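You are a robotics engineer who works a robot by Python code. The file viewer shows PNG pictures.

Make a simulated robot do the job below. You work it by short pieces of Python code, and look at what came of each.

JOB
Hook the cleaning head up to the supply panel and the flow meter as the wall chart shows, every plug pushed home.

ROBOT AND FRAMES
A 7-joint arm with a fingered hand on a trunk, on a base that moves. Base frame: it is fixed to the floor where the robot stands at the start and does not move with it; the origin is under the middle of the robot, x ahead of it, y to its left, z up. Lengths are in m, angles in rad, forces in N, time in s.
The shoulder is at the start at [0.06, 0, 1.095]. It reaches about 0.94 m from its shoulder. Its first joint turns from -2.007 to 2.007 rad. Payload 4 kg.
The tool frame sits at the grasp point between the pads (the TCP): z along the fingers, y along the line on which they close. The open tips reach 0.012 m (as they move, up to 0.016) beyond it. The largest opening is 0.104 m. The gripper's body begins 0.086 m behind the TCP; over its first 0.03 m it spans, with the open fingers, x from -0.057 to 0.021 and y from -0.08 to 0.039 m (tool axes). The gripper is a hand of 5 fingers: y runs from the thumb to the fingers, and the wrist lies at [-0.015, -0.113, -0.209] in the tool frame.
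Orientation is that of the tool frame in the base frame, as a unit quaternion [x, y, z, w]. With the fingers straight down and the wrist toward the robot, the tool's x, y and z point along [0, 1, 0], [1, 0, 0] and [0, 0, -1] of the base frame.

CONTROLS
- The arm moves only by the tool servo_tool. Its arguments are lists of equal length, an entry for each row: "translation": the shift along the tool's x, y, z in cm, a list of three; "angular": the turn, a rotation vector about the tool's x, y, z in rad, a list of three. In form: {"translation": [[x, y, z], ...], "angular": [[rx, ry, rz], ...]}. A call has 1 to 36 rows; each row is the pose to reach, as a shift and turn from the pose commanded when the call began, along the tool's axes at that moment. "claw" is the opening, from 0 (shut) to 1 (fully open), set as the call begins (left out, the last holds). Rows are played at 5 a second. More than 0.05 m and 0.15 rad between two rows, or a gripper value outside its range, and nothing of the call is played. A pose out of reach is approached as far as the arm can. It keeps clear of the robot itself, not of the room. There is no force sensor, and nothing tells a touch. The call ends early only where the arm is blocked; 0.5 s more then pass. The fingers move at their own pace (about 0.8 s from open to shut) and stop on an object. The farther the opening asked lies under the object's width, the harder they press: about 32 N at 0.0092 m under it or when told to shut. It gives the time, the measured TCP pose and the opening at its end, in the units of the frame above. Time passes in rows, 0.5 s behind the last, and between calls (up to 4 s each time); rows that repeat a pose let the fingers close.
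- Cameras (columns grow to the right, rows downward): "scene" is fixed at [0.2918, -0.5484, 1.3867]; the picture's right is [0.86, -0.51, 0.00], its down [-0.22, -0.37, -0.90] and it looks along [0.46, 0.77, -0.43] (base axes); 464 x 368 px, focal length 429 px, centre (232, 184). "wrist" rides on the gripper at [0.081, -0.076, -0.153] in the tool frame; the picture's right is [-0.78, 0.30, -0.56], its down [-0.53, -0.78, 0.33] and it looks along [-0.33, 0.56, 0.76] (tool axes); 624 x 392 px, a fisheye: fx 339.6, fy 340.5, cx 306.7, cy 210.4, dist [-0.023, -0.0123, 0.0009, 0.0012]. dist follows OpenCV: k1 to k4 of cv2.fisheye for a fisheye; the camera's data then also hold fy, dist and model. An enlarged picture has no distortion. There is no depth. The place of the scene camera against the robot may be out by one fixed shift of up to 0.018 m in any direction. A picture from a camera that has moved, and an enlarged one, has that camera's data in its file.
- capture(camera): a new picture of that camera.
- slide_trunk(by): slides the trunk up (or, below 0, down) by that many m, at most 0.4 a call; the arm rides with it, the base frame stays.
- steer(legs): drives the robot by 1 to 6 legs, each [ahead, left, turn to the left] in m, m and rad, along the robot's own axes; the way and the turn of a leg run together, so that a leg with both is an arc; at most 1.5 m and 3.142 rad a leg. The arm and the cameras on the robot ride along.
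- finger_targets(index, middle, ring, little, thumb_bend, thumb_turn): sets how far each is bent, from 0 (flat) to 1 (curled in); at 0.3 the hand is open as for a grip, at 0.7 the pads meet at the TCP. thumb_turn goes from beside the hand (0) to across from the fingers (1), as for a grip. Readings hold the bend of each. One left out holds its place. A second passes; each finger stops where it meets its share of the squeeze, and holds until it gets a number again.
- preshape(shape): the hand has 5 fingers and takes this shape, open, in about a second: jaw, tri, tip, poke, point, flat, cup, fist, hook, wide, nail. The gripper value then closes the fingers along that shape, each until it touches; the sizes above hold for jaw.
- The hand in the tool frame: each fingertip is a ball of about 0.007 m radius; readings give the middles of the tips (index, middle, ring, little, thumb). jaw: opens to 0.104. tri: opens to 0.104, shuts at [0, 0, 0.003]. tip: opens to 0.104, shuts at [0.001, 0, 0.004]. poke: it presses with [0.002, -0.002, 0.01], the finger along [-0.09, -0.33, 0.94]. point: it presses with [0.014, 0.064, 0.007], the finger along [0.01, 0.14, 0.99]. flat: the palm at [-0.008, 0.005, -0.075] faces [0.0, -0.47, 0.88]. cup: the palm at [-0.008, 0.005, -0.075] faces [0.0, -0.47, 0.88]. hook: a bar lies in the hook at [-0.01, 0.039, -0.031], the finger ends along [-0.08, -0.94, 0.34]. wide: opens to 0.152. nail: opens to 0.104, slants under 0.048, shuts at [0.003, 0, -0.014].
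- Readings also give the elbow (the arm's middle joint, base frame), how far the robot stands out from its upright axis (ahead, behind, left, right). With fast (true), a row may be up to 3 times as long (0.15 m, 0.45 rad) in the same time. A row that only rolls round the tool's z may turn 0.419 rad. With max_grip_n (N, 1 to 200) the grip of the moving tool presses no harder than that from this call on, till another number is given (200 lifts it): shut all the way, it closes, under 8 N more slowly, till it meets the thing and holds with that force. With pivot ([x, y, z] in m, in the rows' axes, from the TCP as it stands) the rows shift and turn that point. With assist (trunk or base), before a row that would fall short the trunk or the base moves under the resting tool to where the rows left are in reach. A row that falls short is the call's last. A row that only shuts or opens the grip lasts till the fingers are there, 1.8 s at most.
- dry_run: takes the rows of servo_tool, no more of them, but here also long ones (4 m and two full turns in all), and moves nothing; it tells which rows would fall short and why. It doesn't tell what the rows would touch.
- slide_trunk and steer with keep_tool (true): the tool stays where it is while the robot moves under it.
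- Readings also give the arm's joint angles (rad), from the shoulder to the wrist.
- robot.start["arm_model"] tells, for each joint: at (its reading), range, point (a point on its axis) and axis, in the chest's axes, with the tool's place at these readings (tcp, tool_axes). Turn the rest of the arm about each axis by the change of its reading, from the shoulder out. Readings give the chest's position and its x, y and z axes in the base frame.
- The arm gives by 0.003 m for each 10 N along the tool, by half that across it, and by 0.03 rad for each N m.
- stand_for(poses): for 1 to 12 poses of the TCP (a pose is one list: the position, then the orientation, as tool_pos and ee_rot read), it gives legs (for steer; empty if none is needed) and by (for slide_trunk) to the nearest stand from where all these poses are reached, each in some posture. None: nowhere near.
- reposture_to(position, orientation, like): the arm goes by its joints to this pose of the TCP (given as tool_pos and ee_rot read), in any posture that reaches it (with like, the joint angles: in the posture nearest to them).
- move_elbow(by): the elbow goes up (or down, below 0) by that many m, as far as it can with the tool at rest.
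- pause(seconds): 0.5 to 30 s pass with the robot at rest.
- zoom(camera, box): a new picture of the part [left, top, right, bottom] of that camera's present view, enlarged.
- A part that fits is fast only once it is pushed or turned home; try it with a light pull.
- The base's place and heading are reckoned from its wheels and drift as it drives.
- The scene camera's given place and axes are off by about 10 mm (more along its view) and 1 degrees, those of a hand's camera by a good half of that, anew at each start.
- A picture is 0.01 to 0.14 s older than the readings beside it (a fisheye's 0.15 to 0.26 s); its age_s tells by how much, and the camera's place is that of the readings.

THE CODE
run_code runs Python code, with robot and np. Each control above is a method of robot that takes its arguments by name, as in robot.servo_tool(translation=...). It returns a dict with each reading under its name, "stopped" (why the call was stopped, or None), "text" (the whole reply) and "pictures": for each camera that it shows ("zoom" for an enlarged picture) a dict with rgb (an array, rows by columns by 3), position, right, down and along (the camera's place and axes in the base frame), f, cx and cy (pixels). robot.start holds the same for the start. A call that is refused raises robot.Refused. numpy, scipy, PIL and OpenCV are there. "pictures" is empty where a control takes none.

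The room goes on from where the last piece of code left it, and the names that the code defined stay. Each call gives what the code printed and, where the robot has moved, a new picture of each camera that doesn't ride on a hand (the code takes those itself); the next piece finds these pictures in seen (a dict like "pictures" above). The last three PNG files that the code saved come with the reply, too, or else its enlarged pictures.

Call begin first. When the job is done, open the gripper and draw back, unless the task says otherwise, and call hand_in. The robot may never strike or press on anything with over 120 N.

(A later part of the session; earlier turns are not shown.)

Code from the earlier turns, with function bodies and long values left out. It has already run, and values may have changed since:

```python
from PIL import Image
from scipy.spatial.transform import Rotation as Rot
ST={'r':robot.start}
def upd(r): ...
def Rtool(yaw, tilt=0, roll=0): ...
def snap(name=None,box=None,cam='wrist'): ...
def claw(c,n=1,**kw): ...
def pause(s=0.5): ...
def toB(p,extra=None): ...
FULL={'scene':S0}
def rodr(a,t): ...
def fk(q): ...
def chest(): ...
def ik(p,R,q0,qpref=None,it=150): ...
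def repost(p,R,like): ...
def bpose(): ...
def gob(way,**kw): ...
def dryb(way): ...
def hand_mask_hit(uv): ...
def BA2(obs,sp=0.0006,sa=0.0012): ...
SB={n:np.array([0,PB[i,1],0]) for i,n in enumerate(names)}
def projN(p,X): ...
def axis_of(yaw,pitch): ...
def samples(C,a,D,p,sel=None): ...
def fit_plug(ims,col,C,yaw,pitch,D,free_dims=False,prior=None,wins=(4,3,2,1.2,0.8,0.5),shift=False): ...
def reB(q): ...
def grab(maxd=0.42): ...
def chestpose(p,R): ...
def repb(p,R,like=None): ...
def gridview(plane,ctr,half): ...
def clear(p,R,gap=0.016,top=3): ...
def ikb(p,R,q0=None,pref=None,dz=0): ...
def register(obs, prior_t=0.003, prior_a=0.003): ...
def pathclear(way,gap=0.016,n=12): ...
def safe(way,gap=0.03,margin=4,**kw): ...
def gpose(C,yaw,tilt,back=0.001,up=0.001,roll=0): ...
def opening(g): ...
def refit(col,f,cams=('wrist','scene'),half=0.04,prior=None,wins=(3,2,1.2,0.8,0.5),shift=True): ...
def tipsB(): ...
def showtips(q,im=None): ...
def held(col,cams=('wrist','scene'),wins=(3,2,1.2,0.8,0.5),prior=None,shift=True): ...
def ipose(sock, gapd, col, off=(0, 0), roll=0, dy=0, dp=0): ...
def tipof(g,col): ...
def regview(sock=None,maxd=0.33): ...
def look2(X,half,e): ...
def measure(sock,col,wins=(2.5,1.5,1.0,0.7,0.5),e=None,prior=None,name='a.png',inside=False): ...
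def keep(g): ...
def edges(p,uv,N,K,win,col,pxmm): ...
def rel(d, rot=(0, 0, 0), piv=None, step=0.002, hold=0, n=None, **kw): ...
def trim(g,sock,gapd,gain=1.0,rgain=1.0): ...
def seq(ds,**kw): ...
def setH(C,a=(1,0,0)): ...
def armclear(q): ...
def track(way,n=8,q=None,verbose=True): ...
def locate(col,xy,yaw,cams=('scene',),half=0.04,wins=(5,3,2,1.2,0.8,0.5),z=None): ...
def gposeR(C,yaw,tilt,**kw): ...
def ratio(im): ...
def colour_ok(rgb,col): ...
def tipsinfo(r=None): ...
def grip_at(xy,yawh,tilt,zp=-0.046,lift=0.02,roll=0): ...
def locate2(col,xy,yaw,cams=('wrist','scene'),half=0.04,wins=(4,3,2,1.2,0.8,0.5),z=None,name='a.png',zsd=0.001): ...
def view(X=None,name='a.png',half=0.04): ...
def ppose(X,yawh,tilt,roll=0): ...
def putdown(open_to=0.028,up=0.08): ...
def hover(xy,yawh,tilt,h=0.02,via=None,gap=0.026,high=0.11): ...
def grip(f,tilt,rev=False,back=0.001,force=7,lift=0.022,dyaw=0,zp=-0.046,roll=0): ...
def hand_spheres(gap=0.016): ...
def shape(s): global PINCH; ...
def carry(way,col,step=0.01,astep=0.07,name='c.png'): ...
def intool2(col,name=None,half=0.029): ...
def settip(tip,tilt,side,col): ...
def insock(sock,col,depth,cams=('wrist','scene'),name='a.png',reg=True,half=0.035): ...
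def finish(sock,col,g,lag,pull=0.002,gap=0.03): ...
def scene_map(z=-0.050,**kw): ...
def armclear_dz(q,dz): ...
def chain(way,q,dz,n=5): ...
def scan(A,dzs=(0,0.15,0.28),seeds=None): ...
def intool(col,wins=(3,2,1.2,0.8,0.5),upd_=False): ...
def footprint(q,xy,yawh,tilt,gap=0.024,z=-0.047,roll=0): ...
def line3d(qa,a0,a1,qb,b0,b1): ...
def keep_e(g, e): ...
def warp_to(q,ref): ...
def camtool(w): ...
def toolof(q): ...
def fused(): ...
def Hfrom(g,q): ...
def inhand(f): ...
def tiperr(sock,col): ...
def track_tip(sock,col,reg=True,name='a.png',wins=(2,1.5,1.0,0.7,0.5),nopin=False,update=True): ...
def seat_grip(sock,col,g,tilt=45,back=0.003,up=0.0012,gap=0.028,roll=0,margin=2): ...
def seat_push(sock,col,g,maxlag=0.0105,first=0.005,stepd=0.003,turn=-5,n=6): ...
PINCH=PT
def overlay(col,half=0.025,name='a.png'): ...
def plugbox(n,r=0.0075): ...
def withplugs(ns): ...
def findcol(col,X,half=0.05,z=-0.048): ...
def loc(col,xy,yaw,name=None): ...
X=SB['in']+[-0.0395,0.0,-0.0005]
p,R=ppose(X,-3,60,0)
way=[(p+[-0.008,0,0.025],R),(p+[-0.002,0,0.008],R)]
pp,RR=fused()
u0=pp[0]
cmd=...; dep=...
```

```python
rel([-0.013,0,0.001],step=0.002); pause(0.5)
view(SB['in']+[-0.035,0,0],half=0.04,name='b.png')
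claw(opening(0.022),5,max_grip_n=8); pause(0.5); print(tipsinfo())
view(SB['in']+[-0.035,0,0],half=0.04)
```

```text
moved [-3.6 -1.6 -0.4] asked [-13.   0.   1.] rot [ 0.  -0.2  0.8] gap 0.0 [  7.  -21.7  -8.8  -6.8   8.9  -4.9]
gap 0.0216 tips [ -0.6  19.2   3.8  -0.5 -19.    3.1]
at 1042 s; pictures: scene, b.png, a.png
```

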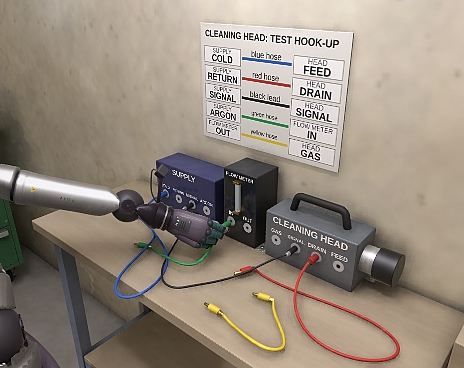

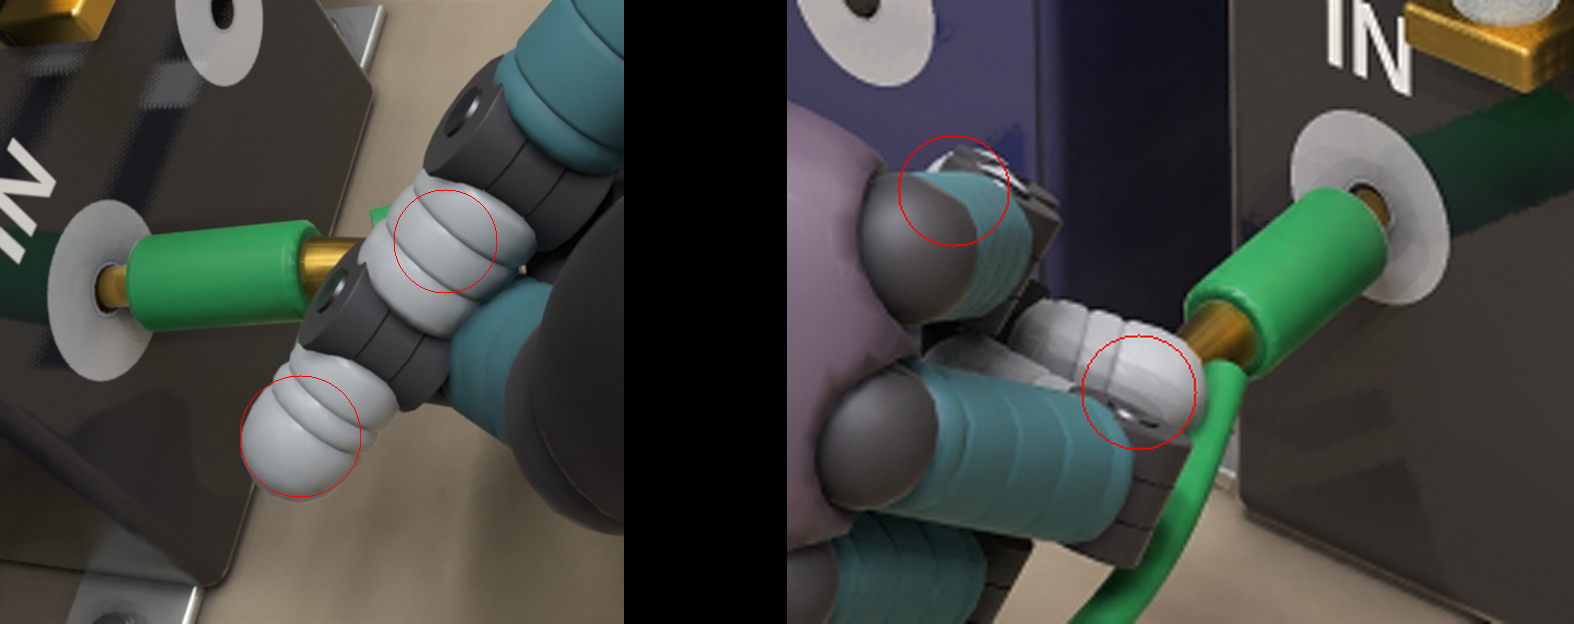

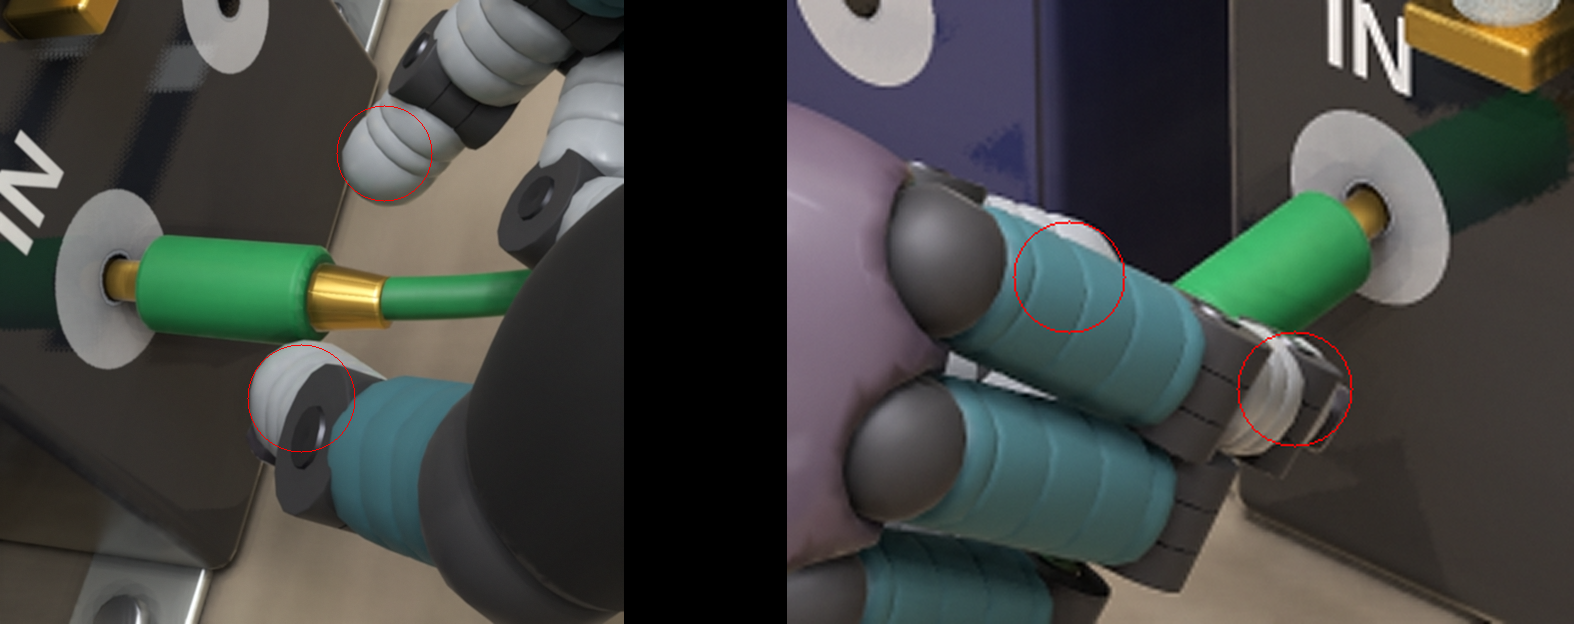

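```python
g=insock('in','g',0.006,cams=('wrist','scene'),reg=False)
pp,RR=fused(); print((pp+RR@PINCH-SB['in'])*1000, ST['r']['joint angles'])
for yw,tl,rl in ((-3,60,0),(-3,70,0),(-3,74,0),(-10,70,0),(5,70,0)):
    A=ppose(SB['in']+[-0.041,0,-0.001],yw,tl,rl); print(yw,tl,clear(*A,0.008,4),dryb([A])); track([A])
```

```text
in depth 7.01 of 14.7 off [-0.6 -1.5] yaw,pitch [0.  4.2] [44, 35]
[-40.1138  -2.3282   2.347 ] [-1.229, 0.932, -1.536, 2.023, 0.527, 0.14, 1.731]
-3 60 [(28.2, 'tube', 'index'), (29.4, 'table', 'little'), (34.3, 'fm', 'index'), (34.7, 'fm', 'thumb')] every row is in reach
[-1.23  0.95 -1.53  2.02  0.53  0.14  1.74] 0.0 (90, 'table', 'fore')
-3 70 [(18.4, 'table', 'little'), (28.1, 'tube', 'index'), (28.8, 'table', 'ring'), (34.3, 'fm', 'index')] every row is in reach
[-1.23  1.02 -1.48  2.09  0.63 -0.06  1.83] 0.0 (56, 'table', 'fore')
-3 74 [(14.1, 'table', 'little'), (25.7, 'table', 'ring'), (28.1, 'tube', 'index'), (34.4, 'fm', 'index')] every row is in reach
[-1.23  1.05 -1.46  2.11  0.67 -0.14  1.87] 0.0 (41, 'table', 'fore')
-10 70 [(18.4, 'table', 'little'), (28.8, 'table', 'ring'), (29.0, 'tube', 'index'), (33.1, 'fm', 'thumb')] every row is in reach
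[-1.26  1.23 -1.58  2.02  0.67  0.17  1.96] 0.0 (56, 'table', 'fore')
5 70 [(18.4, 'table', 'little'), (27.2, 'tube', 'index'), (28.8, 'table', 'ring'), (32.8, 'fm', 'index')] every row is in reach
[-1.15  0.76 -1.35  2.15  0.47 -0.3   1.75] 0.0 (56, 'table', 'fore')
at 1042 s; pictures: scene, a.png
```

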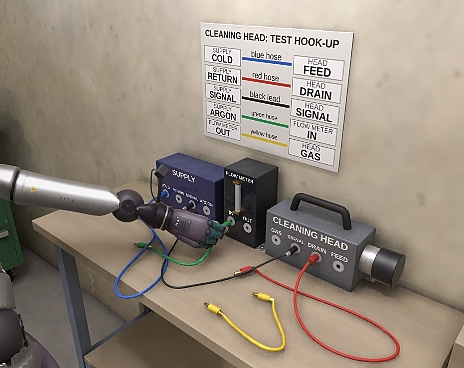

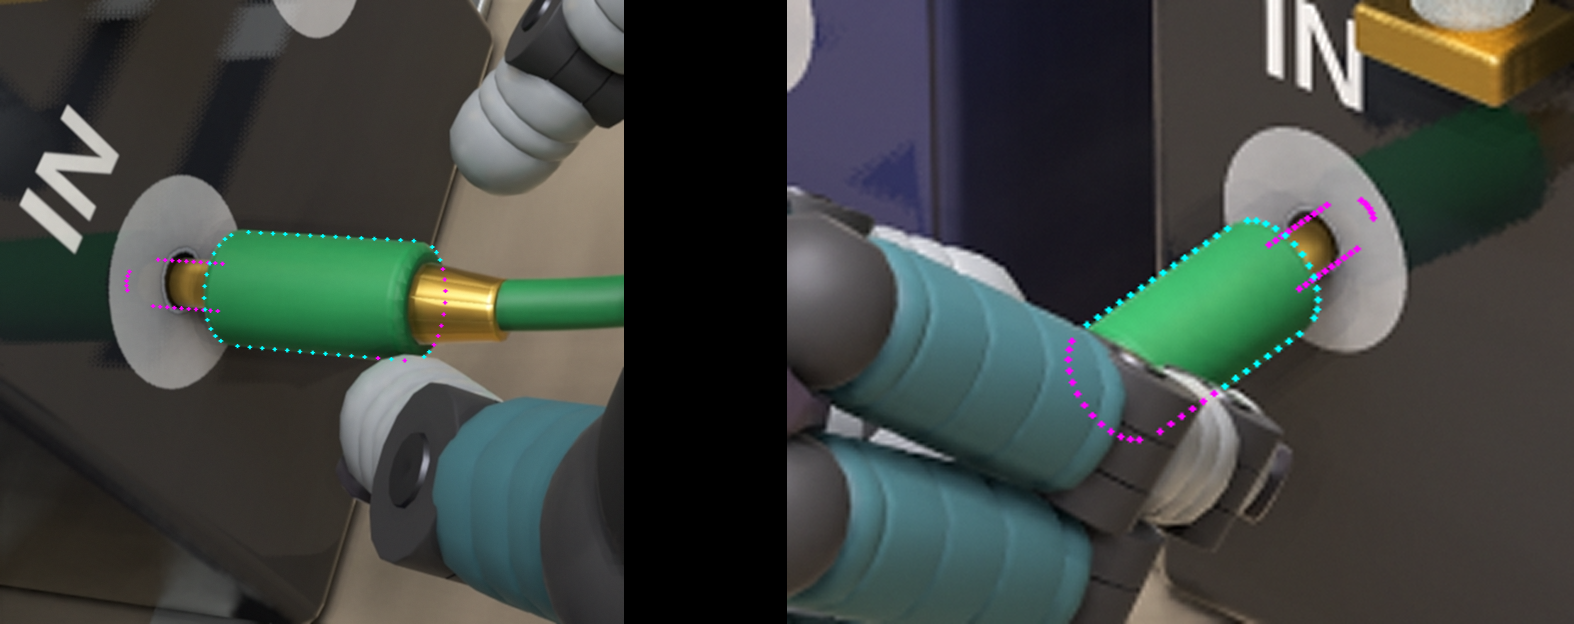

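```python
p,R=bpose(); X=SB['in']+[-0.0415,-0.0005,-0.0022]
rel([0,0,0],Rot.from_matrix(Rtool(-4,64)@R.T).as_rotvec(),p+R@PINCH); pause(0.5)
for i in range(3):
    pp,RR=fused(); d=X-(pp+RR@PINCH)
    if i==0 or np.linalg.norm(d)>0.0011: rel(d*(1 if i==0 else 0.6),step=0.003); pause(0.5)
pp,RR=fused(); print((pp+RR@PINCH-SB['in'])*1000)
claw(opening(0.012),3,max_grip_n=200); claw(opening(0.0065),3); pause(0.5); print(tipsinfo())
view(SB['in']+[-0.03,0,0],half=0.035)
```

```text
moved [-1.8  3.   0.3] asked [-0.1  0.1 -0.2] rot [-0.4 -4.2 -0.9] gap 0.0216 [ -0.6  19.2   3.8  -0.5 -19.    3.1]
moved [-0.1  0.4 -3.3] asked [-1.6 -0.2 -4.3] rot [0. 0. 0.] gap 0.0216 [ -0.6  19.2   3.8  -0.5 -19.    3.1]
moved [0.  0.  0.1] asked [-0.5 -0.3  0.4] rot [0. 0. 0.] gap 0.0216 [ -0.6  19.2   3.8  -0.5 -19.    3.1]
[-40.7435  -0.0824  -2.7717]
gap 0.0034 tips [ 0.8  9.1  3.5  0.4 -9.9  2.2]
at 1050 s; pictures: scene, a.png
```

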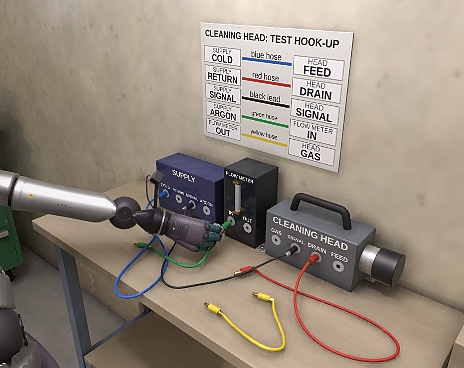

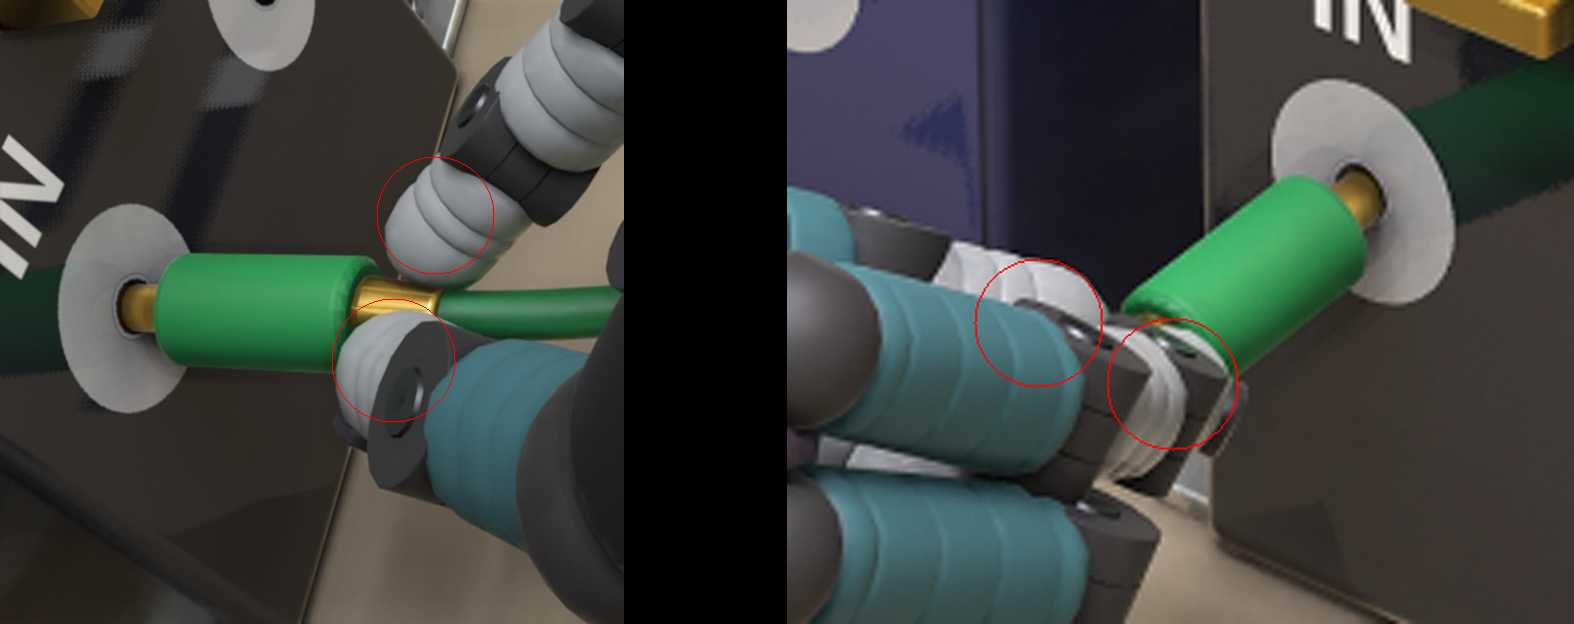

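```python
rel([0.002,0,0.0022],step=0.001); pause(0.5)
def pushstep(sock,col,d,dep,dv=0,dz=0,cams=('wrist','scene')):
    rel([d,dv,dz],step=0.001); PS['cmd']+=d; pause(0.5)
    g=insock(sock,col,dep,cams=cams,reg=False); pp,RR=fused(); PS['lag']=PS['cmd']-(pp[0]-PS['u0'])
    print('   lag %.1f'%(PS['lag']*1000),'pinch',np.round((pp+RR@PINCH-SB[sock])*1000,1),tipsinfo()); return g
PS=dict(cmd=0,u0=fused()[0][0])
dep=0.007
for i in range(3):
    g=pushstep('in','g',0.003,dep); dep=g['tip'][0]
    if dep>0.0143 or abs(g['yaw'])>0.07 or abs(g['pitch'])>0.08: break
```

```text
moved [3.5 1.1 0.1] asked [2.  0.  2.2] rot [0. 0. 0.] gap 0.0033 [ 0.8  9.1  3.5  0.4 -9.9  2.2]
moved [1.5 0.5 0.2] asked [3. 0. 0.] rot [0. 0. 0.] gap 0.0033 [ 0.8  9.1  3.5  0.4 -9.9  2.2]
in depth 6.65 of 14.7 off [-0.7 -0.9] yaw,pitch [-2.8  0.4] [38, 23]
   lag 1.9 pinch [-38.7  -1.2  -0. ] gap 0.0033 tips [ 0.8  9.1  3.5  0.4 -9.9  2.2]
moved [ 0.2  0.  -0.4] asked [3. 0. 0.] rot [0.1 0.1 0.1] gap 0.0035 [ 0.8  9.1  3.5 -0.6 -9.9  3.6]
in depth 9.08 of 14.7 off [-1.3 -1.6] yaw,pitch [1.1 5.1] [36, 24]
   lag 3.3 pinch [-37.   -0.9   0.8] gap 0.0035 tips [ 0.8  9.1  3.5 -0.6 -9.9  3.6]
at 1054 s; pictures: scene, a.png
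```

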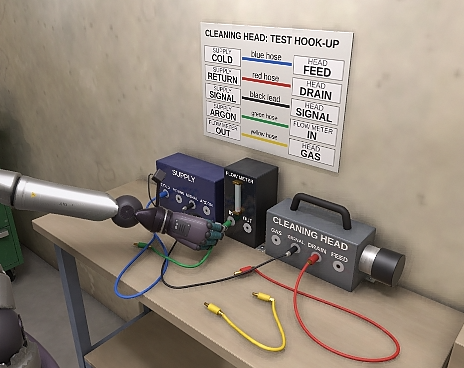

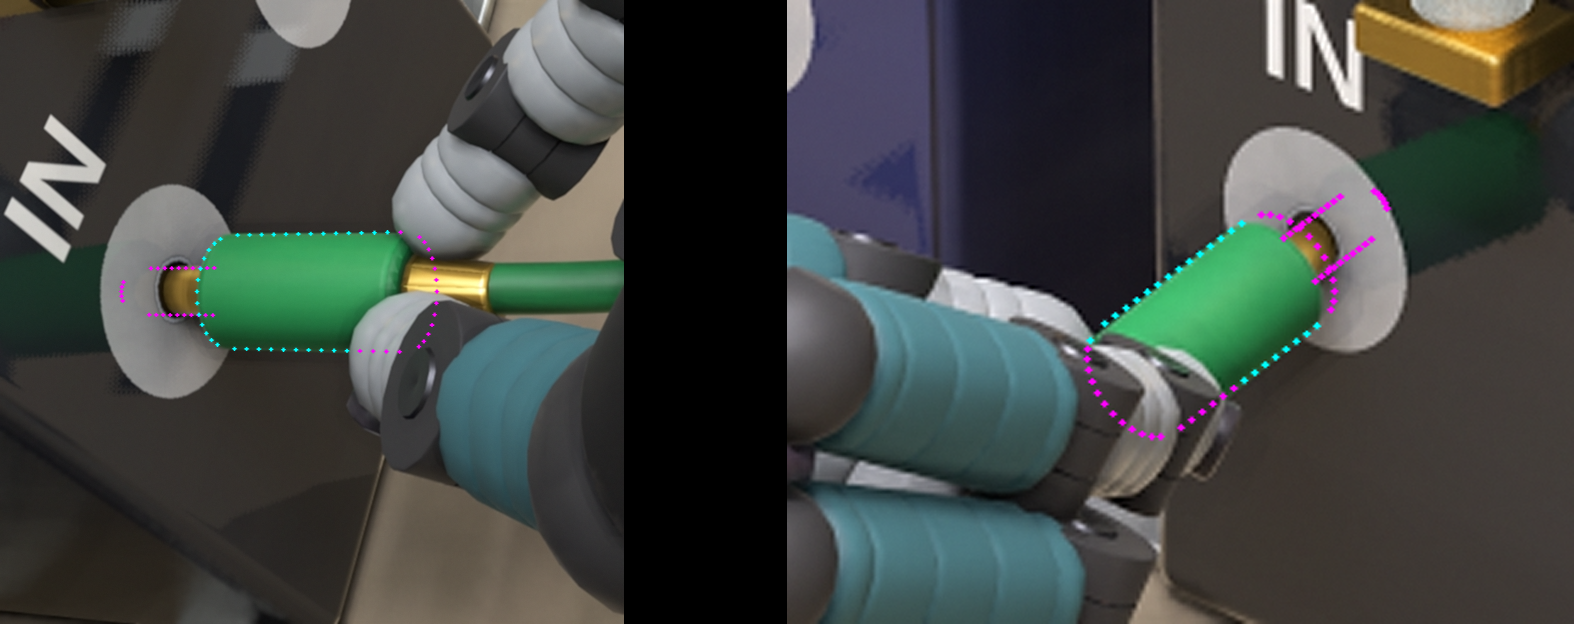

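```python
rel([-0.004,0,0],step=0.002); claw(opening(0.024),4); pause(0.5)
def ins2(sock,col,dep,**kw):
    g=insock(sock,col,dep,**kw); return g
g=insock('in','g',0.0065,reg=False,half=0.028)
X=SB['in']+[g['tip'][0]-0.0147-0.026+0.008,g['C'][1]-SB['in'][1],g['C'][2]-SB['in'][2]-0.0003]; print((X-SB['in'])*1000)
for i in range(3):
    pp,RR=fused(); d=X-(pp+RR@PINCH)
    if i==0 or np.linalg.norm(d)>0.0011: rel(d*(1 if i==0 else 0.6),step=0.003); pause(0.5)
pp,RR=fused(); print((pp+RR@PINCH-SB['in'])*1000)
view(SB['in']+[-0.022,0,0],half=0.03,name='b.png')
```

```text
moved [-0.8 -0.7  1.2] asked [-4.  0.  0.] rot [-0.2 -0.2  0. ] gap 0.0036 [ 0.8  9.1  3.5 -0.6 -9.9  3.6]
in depth 7.59 of 14.7 off [-0.1 -2.1] yaw,pitch [-1.6  3.1] [46, 31]
[-25.1082  -0.1407  -2.4485]
moved [10.9  1.4 -0.6] asked [12.3  0.8 -1.8] rot [ 0.1  0.1 -0.1] gap 0.0219 [ -0.1  17.5   4.2   0.7 -20.8   2.7]
moved [ 1.5 -0.4 -1. ] asked [ 0.4  0.4 -0.7] rot [0. 0. 0.] gap 0.0219 [ -0.1  17.5   4.2   0.7 -20.8   2.7]
moved [ 0.  -0.2  0.1] asked [ 0.3 -0.8  0.2] rot [0. 0. 0.] gap 0.0219 [ -0.1  17.5   4.2   0.7 -20.8   2.7]
[-24.5126  -0.9341  -3.0655]
at 1061 s; pictures: scene, a.png, b.png
```

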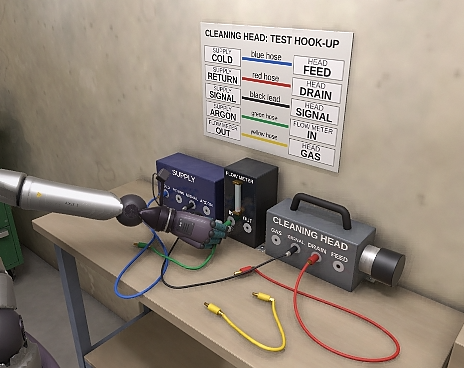

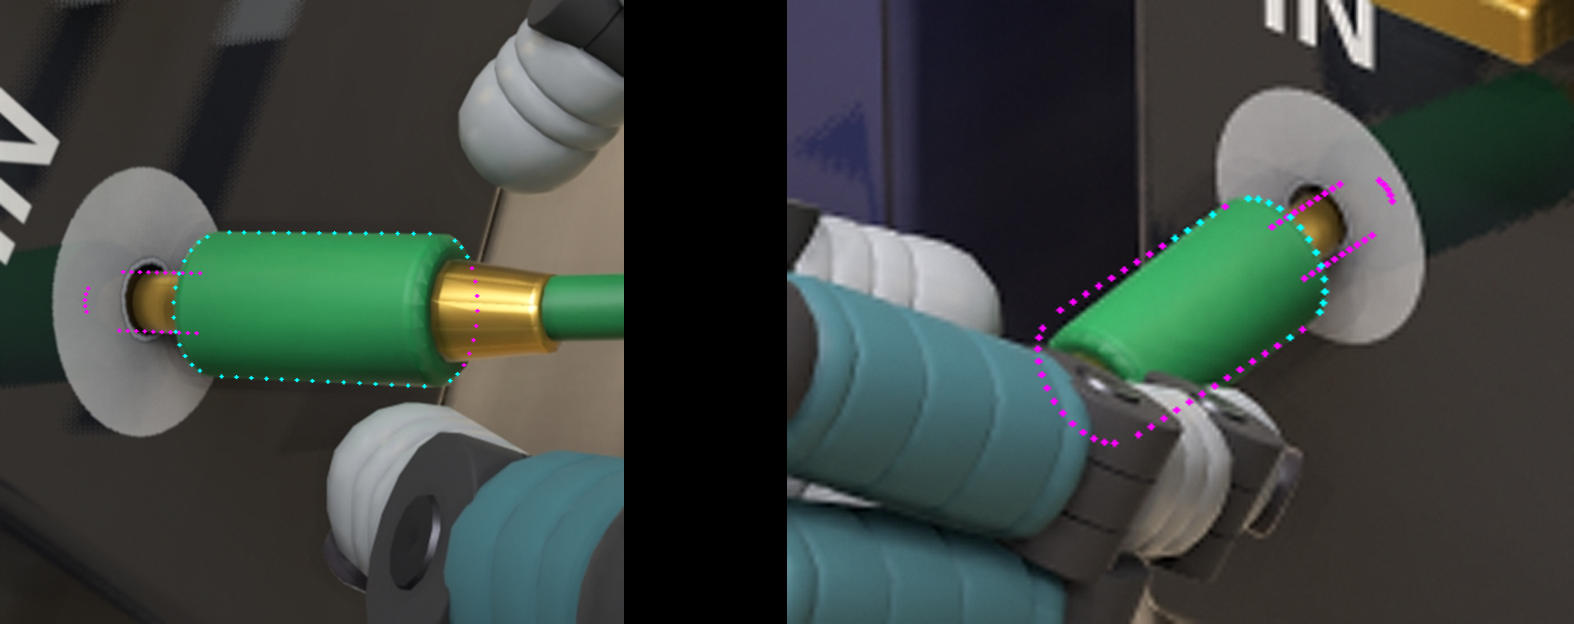

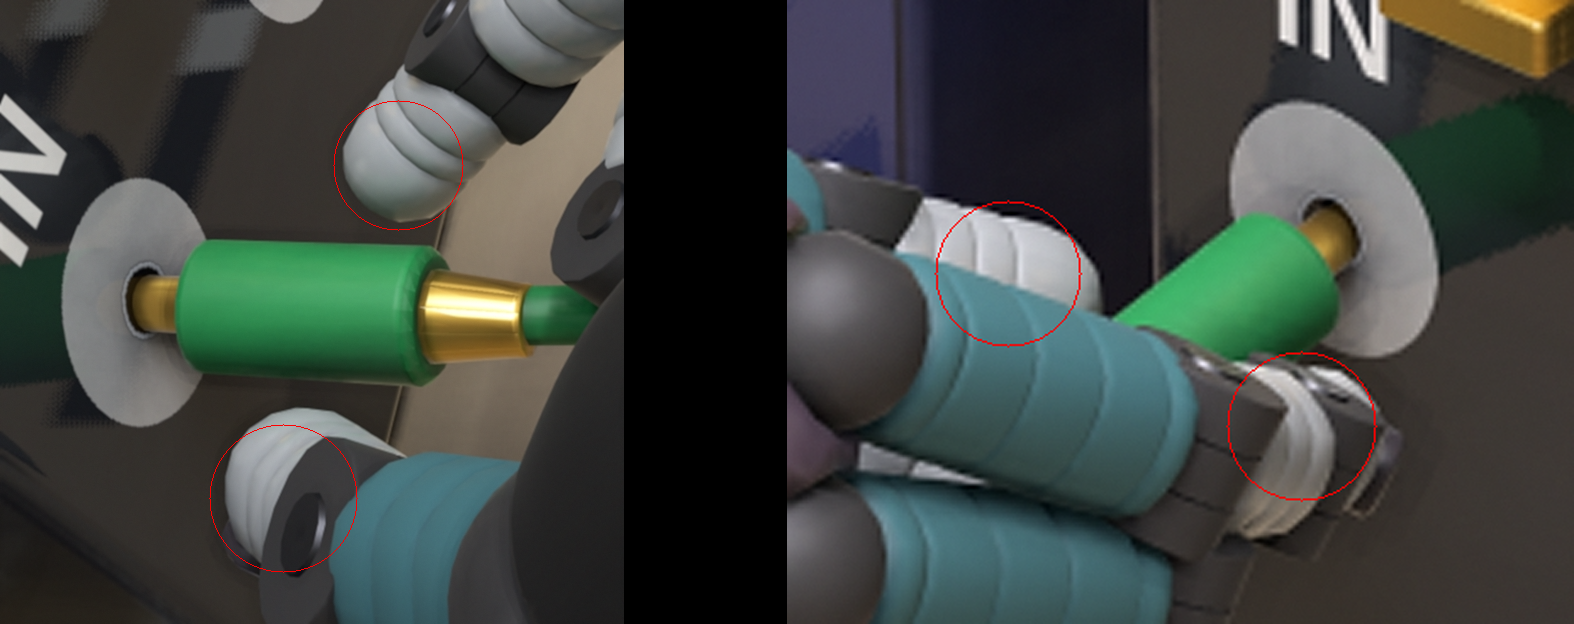

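```python
claw(0,5,max_grip_n=12); pause(0.5); print(tipsinfo())
rel([0.0005,0.0007,0.003],step=0.001); rel([0.003,0,0],step=0.001); pause(0.5)
claw(0,3,max_grip_n=200); pause(0.5); print(tipsinfo())
pp,RR=fused(); print((pp+RR@PINCH-SB['in'])*1000)
g=insock('in','g',0.0075,reg=False,half=0.028)
```

```text
gap 0.0048 tips [  1.2  10.6   5.1  -0.1 -13.5   2.8]
moved [-0.4 -0.5  1.3] asked [0.5 0.7 3. ] rot [ 0.   0.2 -0. ] gap 0.0047 [  1.2  10.6   5.1  -0.1 -13.5   2.8]
moved [ 1.4 -0.   0.9] asked [3. 0. 0.] rot [0. 0. 0.] gap 0.0047 [  1.2  10.6   5.1  -1.2 -12.9   3.3]
gap 0.0031 tips [  1.3  10.1   5.2  -1.  -10.8   2.8]
[-23.3027  -0.4832   1.359 ]
in depth 8.77 of 14.7 off [-0.6 -0.5] yaw,pitch [0.3 0.7] [34, 21]
at 1068 s; pictures: scene, a.png
```

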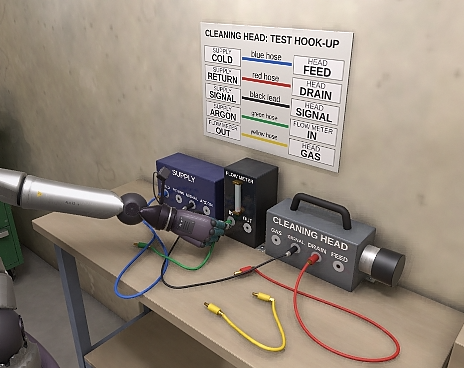

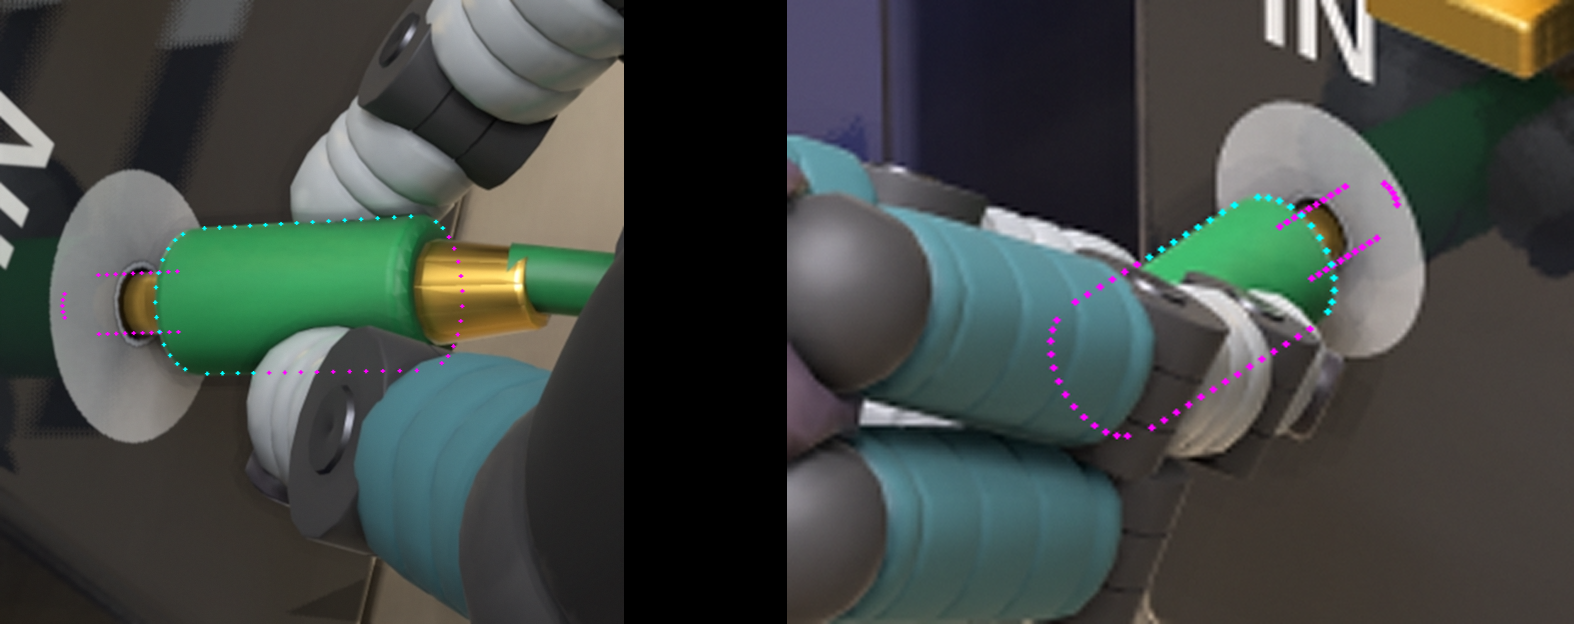

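```python
PS=dict(cmd=0,u0=fused()[0][0]); dep=0.0085
for i in range(4):
    g=pushstep('in','g',0.003,dep); dep=g['tip'][0]
    slid=(fused()[0][0]-PS['u0'])-(dep-0.0085)
    if dep>0.0143 or abs(g['yaw'])>0.07 or abs(g['pitch'])>0.07 or slid>0.005: break
```

```text
moved [0.5 0.  0. ] asked [3. 0. 0.] rot [-0.   0.2 -0.2] gap 0.0031 [  1.3  10.1   5.2  -3.7 -10.2   3.3]
in depth 7.34 of 14.7 off [-0.2 -0.8] yaw,pitch [-0.3 -0. ] [33, 7]
   lag 2.7 pinch [-23.   -0.6   0.4] gap 0.0032 tips [  1.3  10.1   5.2  -3.7 -10.2   3.3]
moved [ 0.8 -0.8 -1.6] asked [3. 0. 0.] rot [0. 0. 0.] gap 0.0032 [  1.2  10.3   3.   -3.7 -10.2   3.3]
in depth 8.01 of 14.7 off [-1.3 -0.3] yaw,pitch [1.1 0.6] [33, 19]
   lag 4.8 pinch [-22.1  -1.6   0.8] gap 0.0032 tips [  1.2  10.3   3.   -3.5 -11.    2.8]
moved [ 1.1 -0.4  2.1] asked [3. 0. 0.] rot [0. 0. 0.] gap 0.0032 [  1.2  10.3   3.   -5.4 -10.9   2. ]
in depth 8.49 of 14.7 off [-0.5 -0.6] yaw,pitch [ 0.7 -0.7] [32, 11]
   lag 6.0 pinch [-20.3  -1.3   1.4] gap 0.0032 tips [  1.2  10.3   3.   -5.4 -10.9   2. ]
moved [ 1.4 -1.3 -1.2] asked [3. 0. 0.] rot [0. 0. 0.] gap 0.0032 [  1.2  10.3   3.   -5.8 -10.8   2.4]
in depth 9.68 of 14.7 off [-0.5 -0.8] yaw,pitch [ 1.4 -0. ] [35, 15]
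   lag 7.5 pinch [-18.8  -1.1   2.2] gap 0.0032 tips [  1.2  10.3   3.   -6.5 -11.2   2. ]
at 1073 s; pictures: scene, a.png
```

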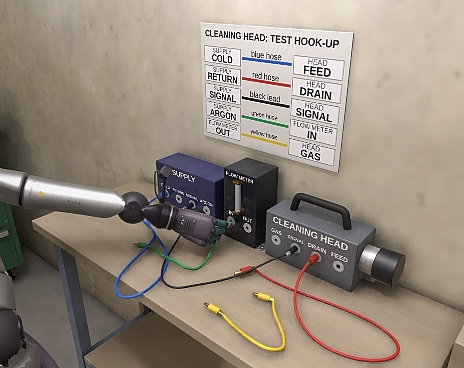

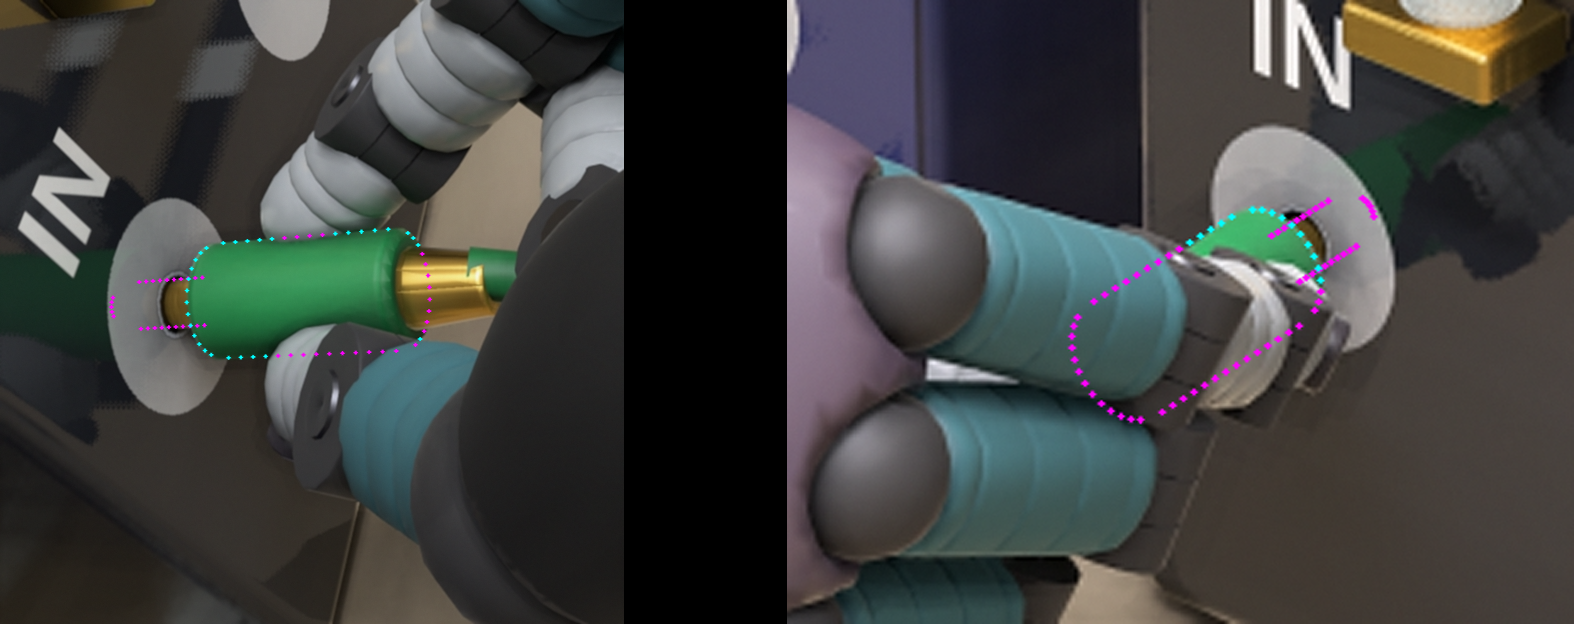

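```python
rel([0.005,0.0005,-0.0005],n=2); PS['cmd']+=0.005; pause(0.5)
g=insock('in','g',0.011,cams=('wrist',),reg=True); pp,RR=fused(); PS['lag']=PS['cmd']-(pp[0]-PS['u0']); print(PS,(pp+RR@PINCH-SB['in'])*1000,tipsinfo())
```

```text
moved [3.9 0.7 0.3] asked [ 5.   0.5 -0.5] rot [ 0.1 -0.1 -0.2] gap 0.0034 [  1.8   7.5   3.8  -9.8 -10.    1.2]
reg ['out', 'gas'] [-0.78  0.91 -1.12  0.51  0.89  0.21] 0.03
in depth 8.70 of 14.7 off [-0.6  0.2] yaw,pitch [ 1.1 -0.8] [28]
{'cmd': 0.017, 'u0': np.float64(-0.026792921197686025), 'lag': np.float64(0.007920629204119171)} [-14.2242  -2.8533   3.4966] gap 0.0034 tips [  1.8   7.5   3.8  -9.8 -10.    1.2]
at 1074 s; pictures: scene, a.png
```

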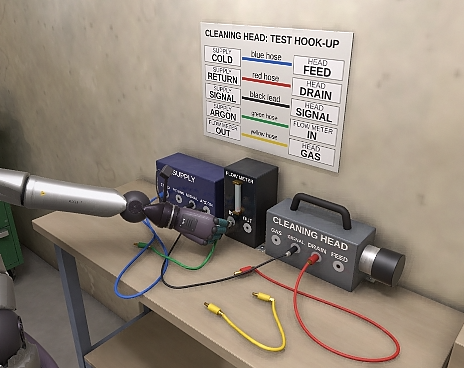

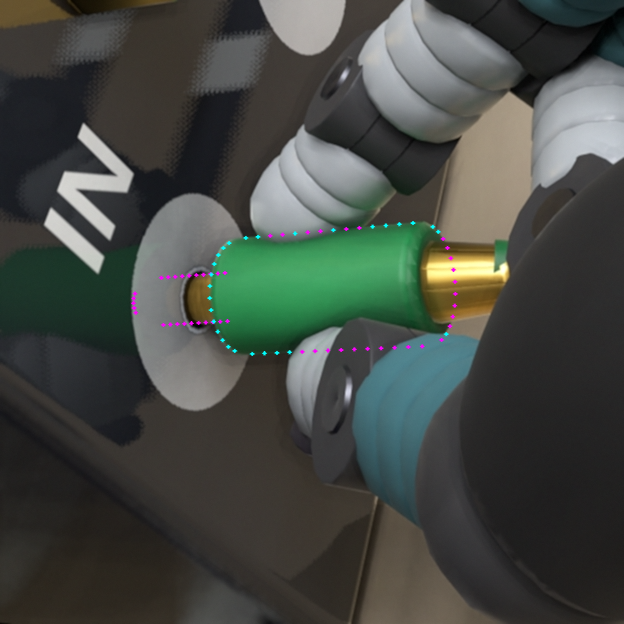

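```python
rel([-0.008,0.0015,-0.002],step=0.002); pause(0.5)
claw(opening(0.024),4); rel([-0.006,0,0.002],step=0.003); pause(0.5)
p,R=bpose(); rel([0,0,0.004],Rot.from_matrix(Rtool(-4,54)@R.T).as_rotvec(),p+R@PINCH); pause(0.5)
g=insock('in','g',0.008,reg=True,half=0.028)
for rl in (-8,0,8,16):
    R1=Rot.from_rotvec([np.radians(rl),0,0]).as_matrix()@Rtool(-4,54); print(rl,clear(SB['in']+[-0.016,0,0]-R1@PINCH,R1,0.012,3))
```

```text
moved [-2.2 -0.  -0.1] asked [-8.   1.5 -2. ] rot [-0.2 -0.1  0.2] gap 0.0034 [  2.5   8.5   4.8  -9.8 -10.    1.2]
moved [-5.7 -2.4  1. ] asked [-6.  0.  2.] rot [ 0.2 -0.  -0.1] gap 0.0247 [  0.   19.2   4.6  -0.7 -20.8   3.6]
moved [-0.8  1.2  3.4] asked [ 0.2 -0.   4.6] rot [ 0.5 10.  -0.1] gap 0.0245 [  0.   19.2   4.6  -0.7 -20.8   3.6]
reg ['out', 'gas'] [-0.19  0.59 -0.36  0.36  0.26  0.19] 0.02
in depth 9.08 of 14.7 off [ 0.2 -0.5] yaw,pitch [-0.7  0.6] [45, 6]
-8 [(7.8, 'tube', 'index'), (9.4, 'fm', 'thumb'), (9.5, 'fm', 'index')]
0 [(9.4, 'fm', 'thumb'), (9.5, 'fm', 'index'), (10.1, 'tube', 'index')]
8 [(9.4, 'fm', 'thumb'), (9.5, 'fm', 'index'), (12.8, 'tube', 'index')]
16 [(9.4, 'fm', 'thumb'), (9.5, 'fm', 'index'), (15.9, 'tube', 'index')]
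at 1082 s; pictures: scene, a.png
```

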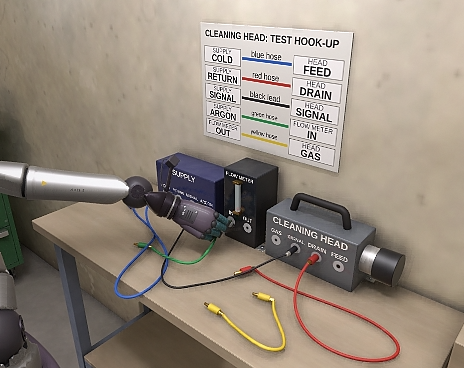

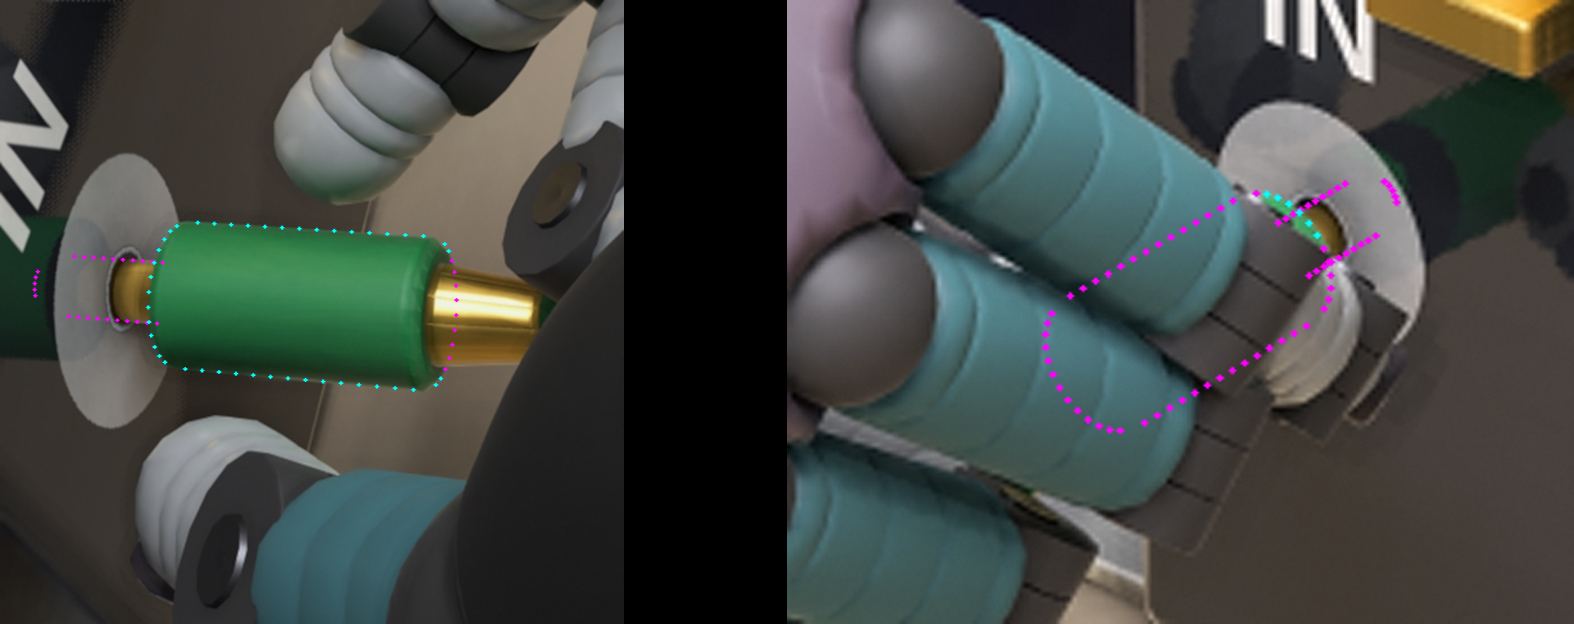

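```python
def goto_pinch(X,tol=0.0011,n=3):
    for i in range(n):
        pp,RR=fused(); d=X-(pp+RR@PINCH)
        if i==0 or np.linalg.norm(d)>tol: rel(d*(1 if i==0 else 0.6),step=0.003); pause(0.5)
    pp,RR=fused(); return pp+RR@PINCH
def rows(seq,piv):
    # seq: list of (d[3] in mm, rot[3] in deg), bench axes, about piv, from the commanded pose
    p,R=bpose(); T=[];A=[]
    for d,r in seq:
        d=np.array(d)*1e-3; r=np.radians(r); Q=Rot.from_rotvec(r).as_matrix(); dd=d+(Q-np.eye(3))@(p-piv)
        T.append((R.T@dd*100).tolist()); A.append((R.T@r).tolist())
    r=upd(robot.servo_tool(translation=T,angular=A))
    if r['stopped']: print('STOPPED',r['stopped'])
    print('moved',np.round((bpose()[0]-p)*1000,1),tipsinfo())
X=goto_pinch(SB['in']+[-0.0262,0,0.001]); print((X-SB['in'])*1000)
claw(0,5,max_grip_n=200); print(tipsinfo())
rows([([4,0,0],[0,0,-2]),([8,0,0],[3,0,-4]),([11,0,0],[7,0,-5]),([13,0,0],[11,0,-5]),([14.5,0,0],[14,0,-5]),([14.5,0,0],[14,0,-5]),([11,0,0],[14,0,-5])],SB['in']+[-0.024,0,0]); pause(0.5)
g=insock('in','g',0.012,cams=('wrist',),reg=True); pp,RR=fused(); print((pp+RR@PINCH-SB['in'])*1000,tipsinfo())
```

```text
moved [-6.6 -1.6 -1.9] asked [-7.5 -1.6 -2.8] rot [0. 0. 0.] gap 0.0245 [  0.   19.2   4.6  -0.7 -20.8   3.6]
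moved [-1.5 -0.5  1.2] asked [-0.8 -0.1  0.2] rot [0. 0. 0.] gap 0.0245 [  0.   19.2   4.6  -0.7 -20.8   3.6]
moved [ 0.4 -0.2 -0.2] asked [ 0.6 -0.2 -0.6] rot [0. 0. 0.] gap 0.0245 [  0.   19.2   4.6  -0.7 -20.8   3.6]
[-25.3963   0.8052   0.2161]
gap 0.0049 tips [  0.9  10.8   4.8   0.7 -11.2   3.1]
moved [ 7.6 -2.5  1.7] gap 0.0049 tips [ 0.8 10.1  4.2 -7.6 -8.9  1.6]
reg ['gas'] [-0.11  0.26 -0.33  0.38  0.26  0.08] 0.0
in depth 9.41 of 14.7 off [-0.4  0.1] yaw,pitch [-0.3  0.6] [31]
[-19.3692  -1.458    3.0253] gap 0.0049 tips [ 0.8 10.1  4.2 -7.6 -8.9  1.6]
at 1090 s; pictures: scene, a.png
```

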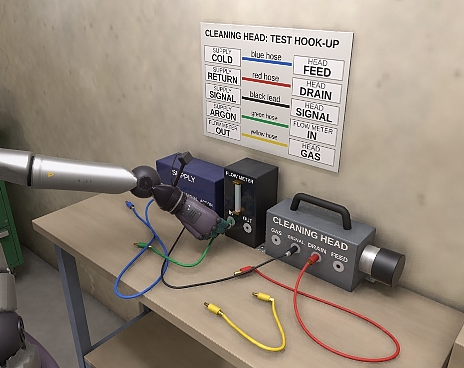

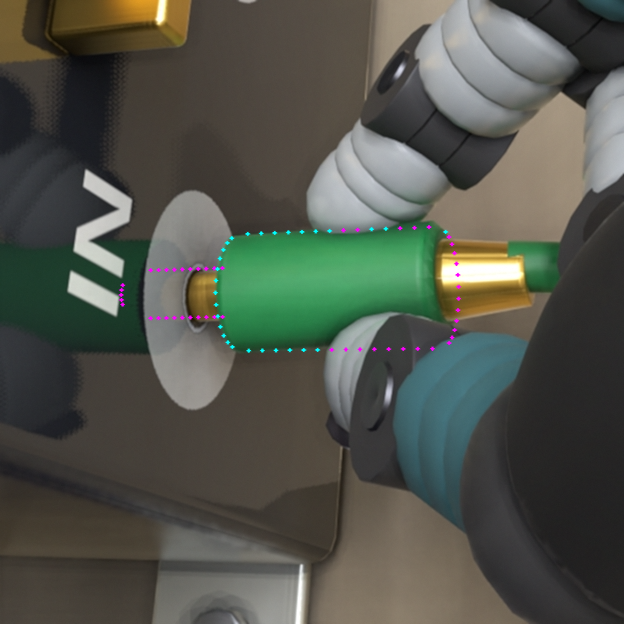

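```python
rel([-0.005,0.001,-0.001],step=0.002); claw(opening(0.026),4); rel([-0.012,0,0.03],step=0.006)
safe([(np.array([-0.12,0.05,0.10]),Rtool(-10,40))],step=0.015,gap=0.026); pause(0.5)
g=insock('in','g',0.0094)
r=upd(robot.preshape(shape='poke')); print(np.round(np.array(r['fingertips'])*1000,1)); 
FULL['wrist']=snap(); Image.fromarray(FULL['wrist']['rgb']).resize((1248,784),Image.BICUBIC).save('w.png')
```

```text
moved [-4.1  0.6 -0.7] asked [-5.  1. -1.] rot [-0.1 -0.2  0.1] gap 0.0049 [ 1.9 11.1  3.8 -7.5 -8.9  2.1]
moved [-10.7   1.2  29.3] asked [-12.   0.  30.] rot [0.1 0.1 0.2] gap 0.0279 [  0.3  21.    4.5   0.1 -22.7   3.3]
at [-0.1204  0.0515  0.099 ] err [-0.4  1.5 -1. ] [ 0.3  -0.18 -0.2 ] gap 0.0279 q [-1.461, 0.85, -1.915, 1.81, 0.264, 0.892, 1.641]
reg ['out', 'gas'] [ 0.22 -0.48 -0.44 -0.03  0.18  0.57] 0.03
in depth 9.97 of 14.7 off [ 0.2 -1. ] yaw,pitch [-0.3  2.2] [46, 46]
[[  2.1   1.9   3.8]
 [ -8.5  -3.  -41.5]
 [-25.4  -7.3 -49.4]
 [-38.7  -7.2 -57.3]
 [ 10.8   0.4 -38.4]]
at 1099 s; pictures: scene, a.png, w.png
```

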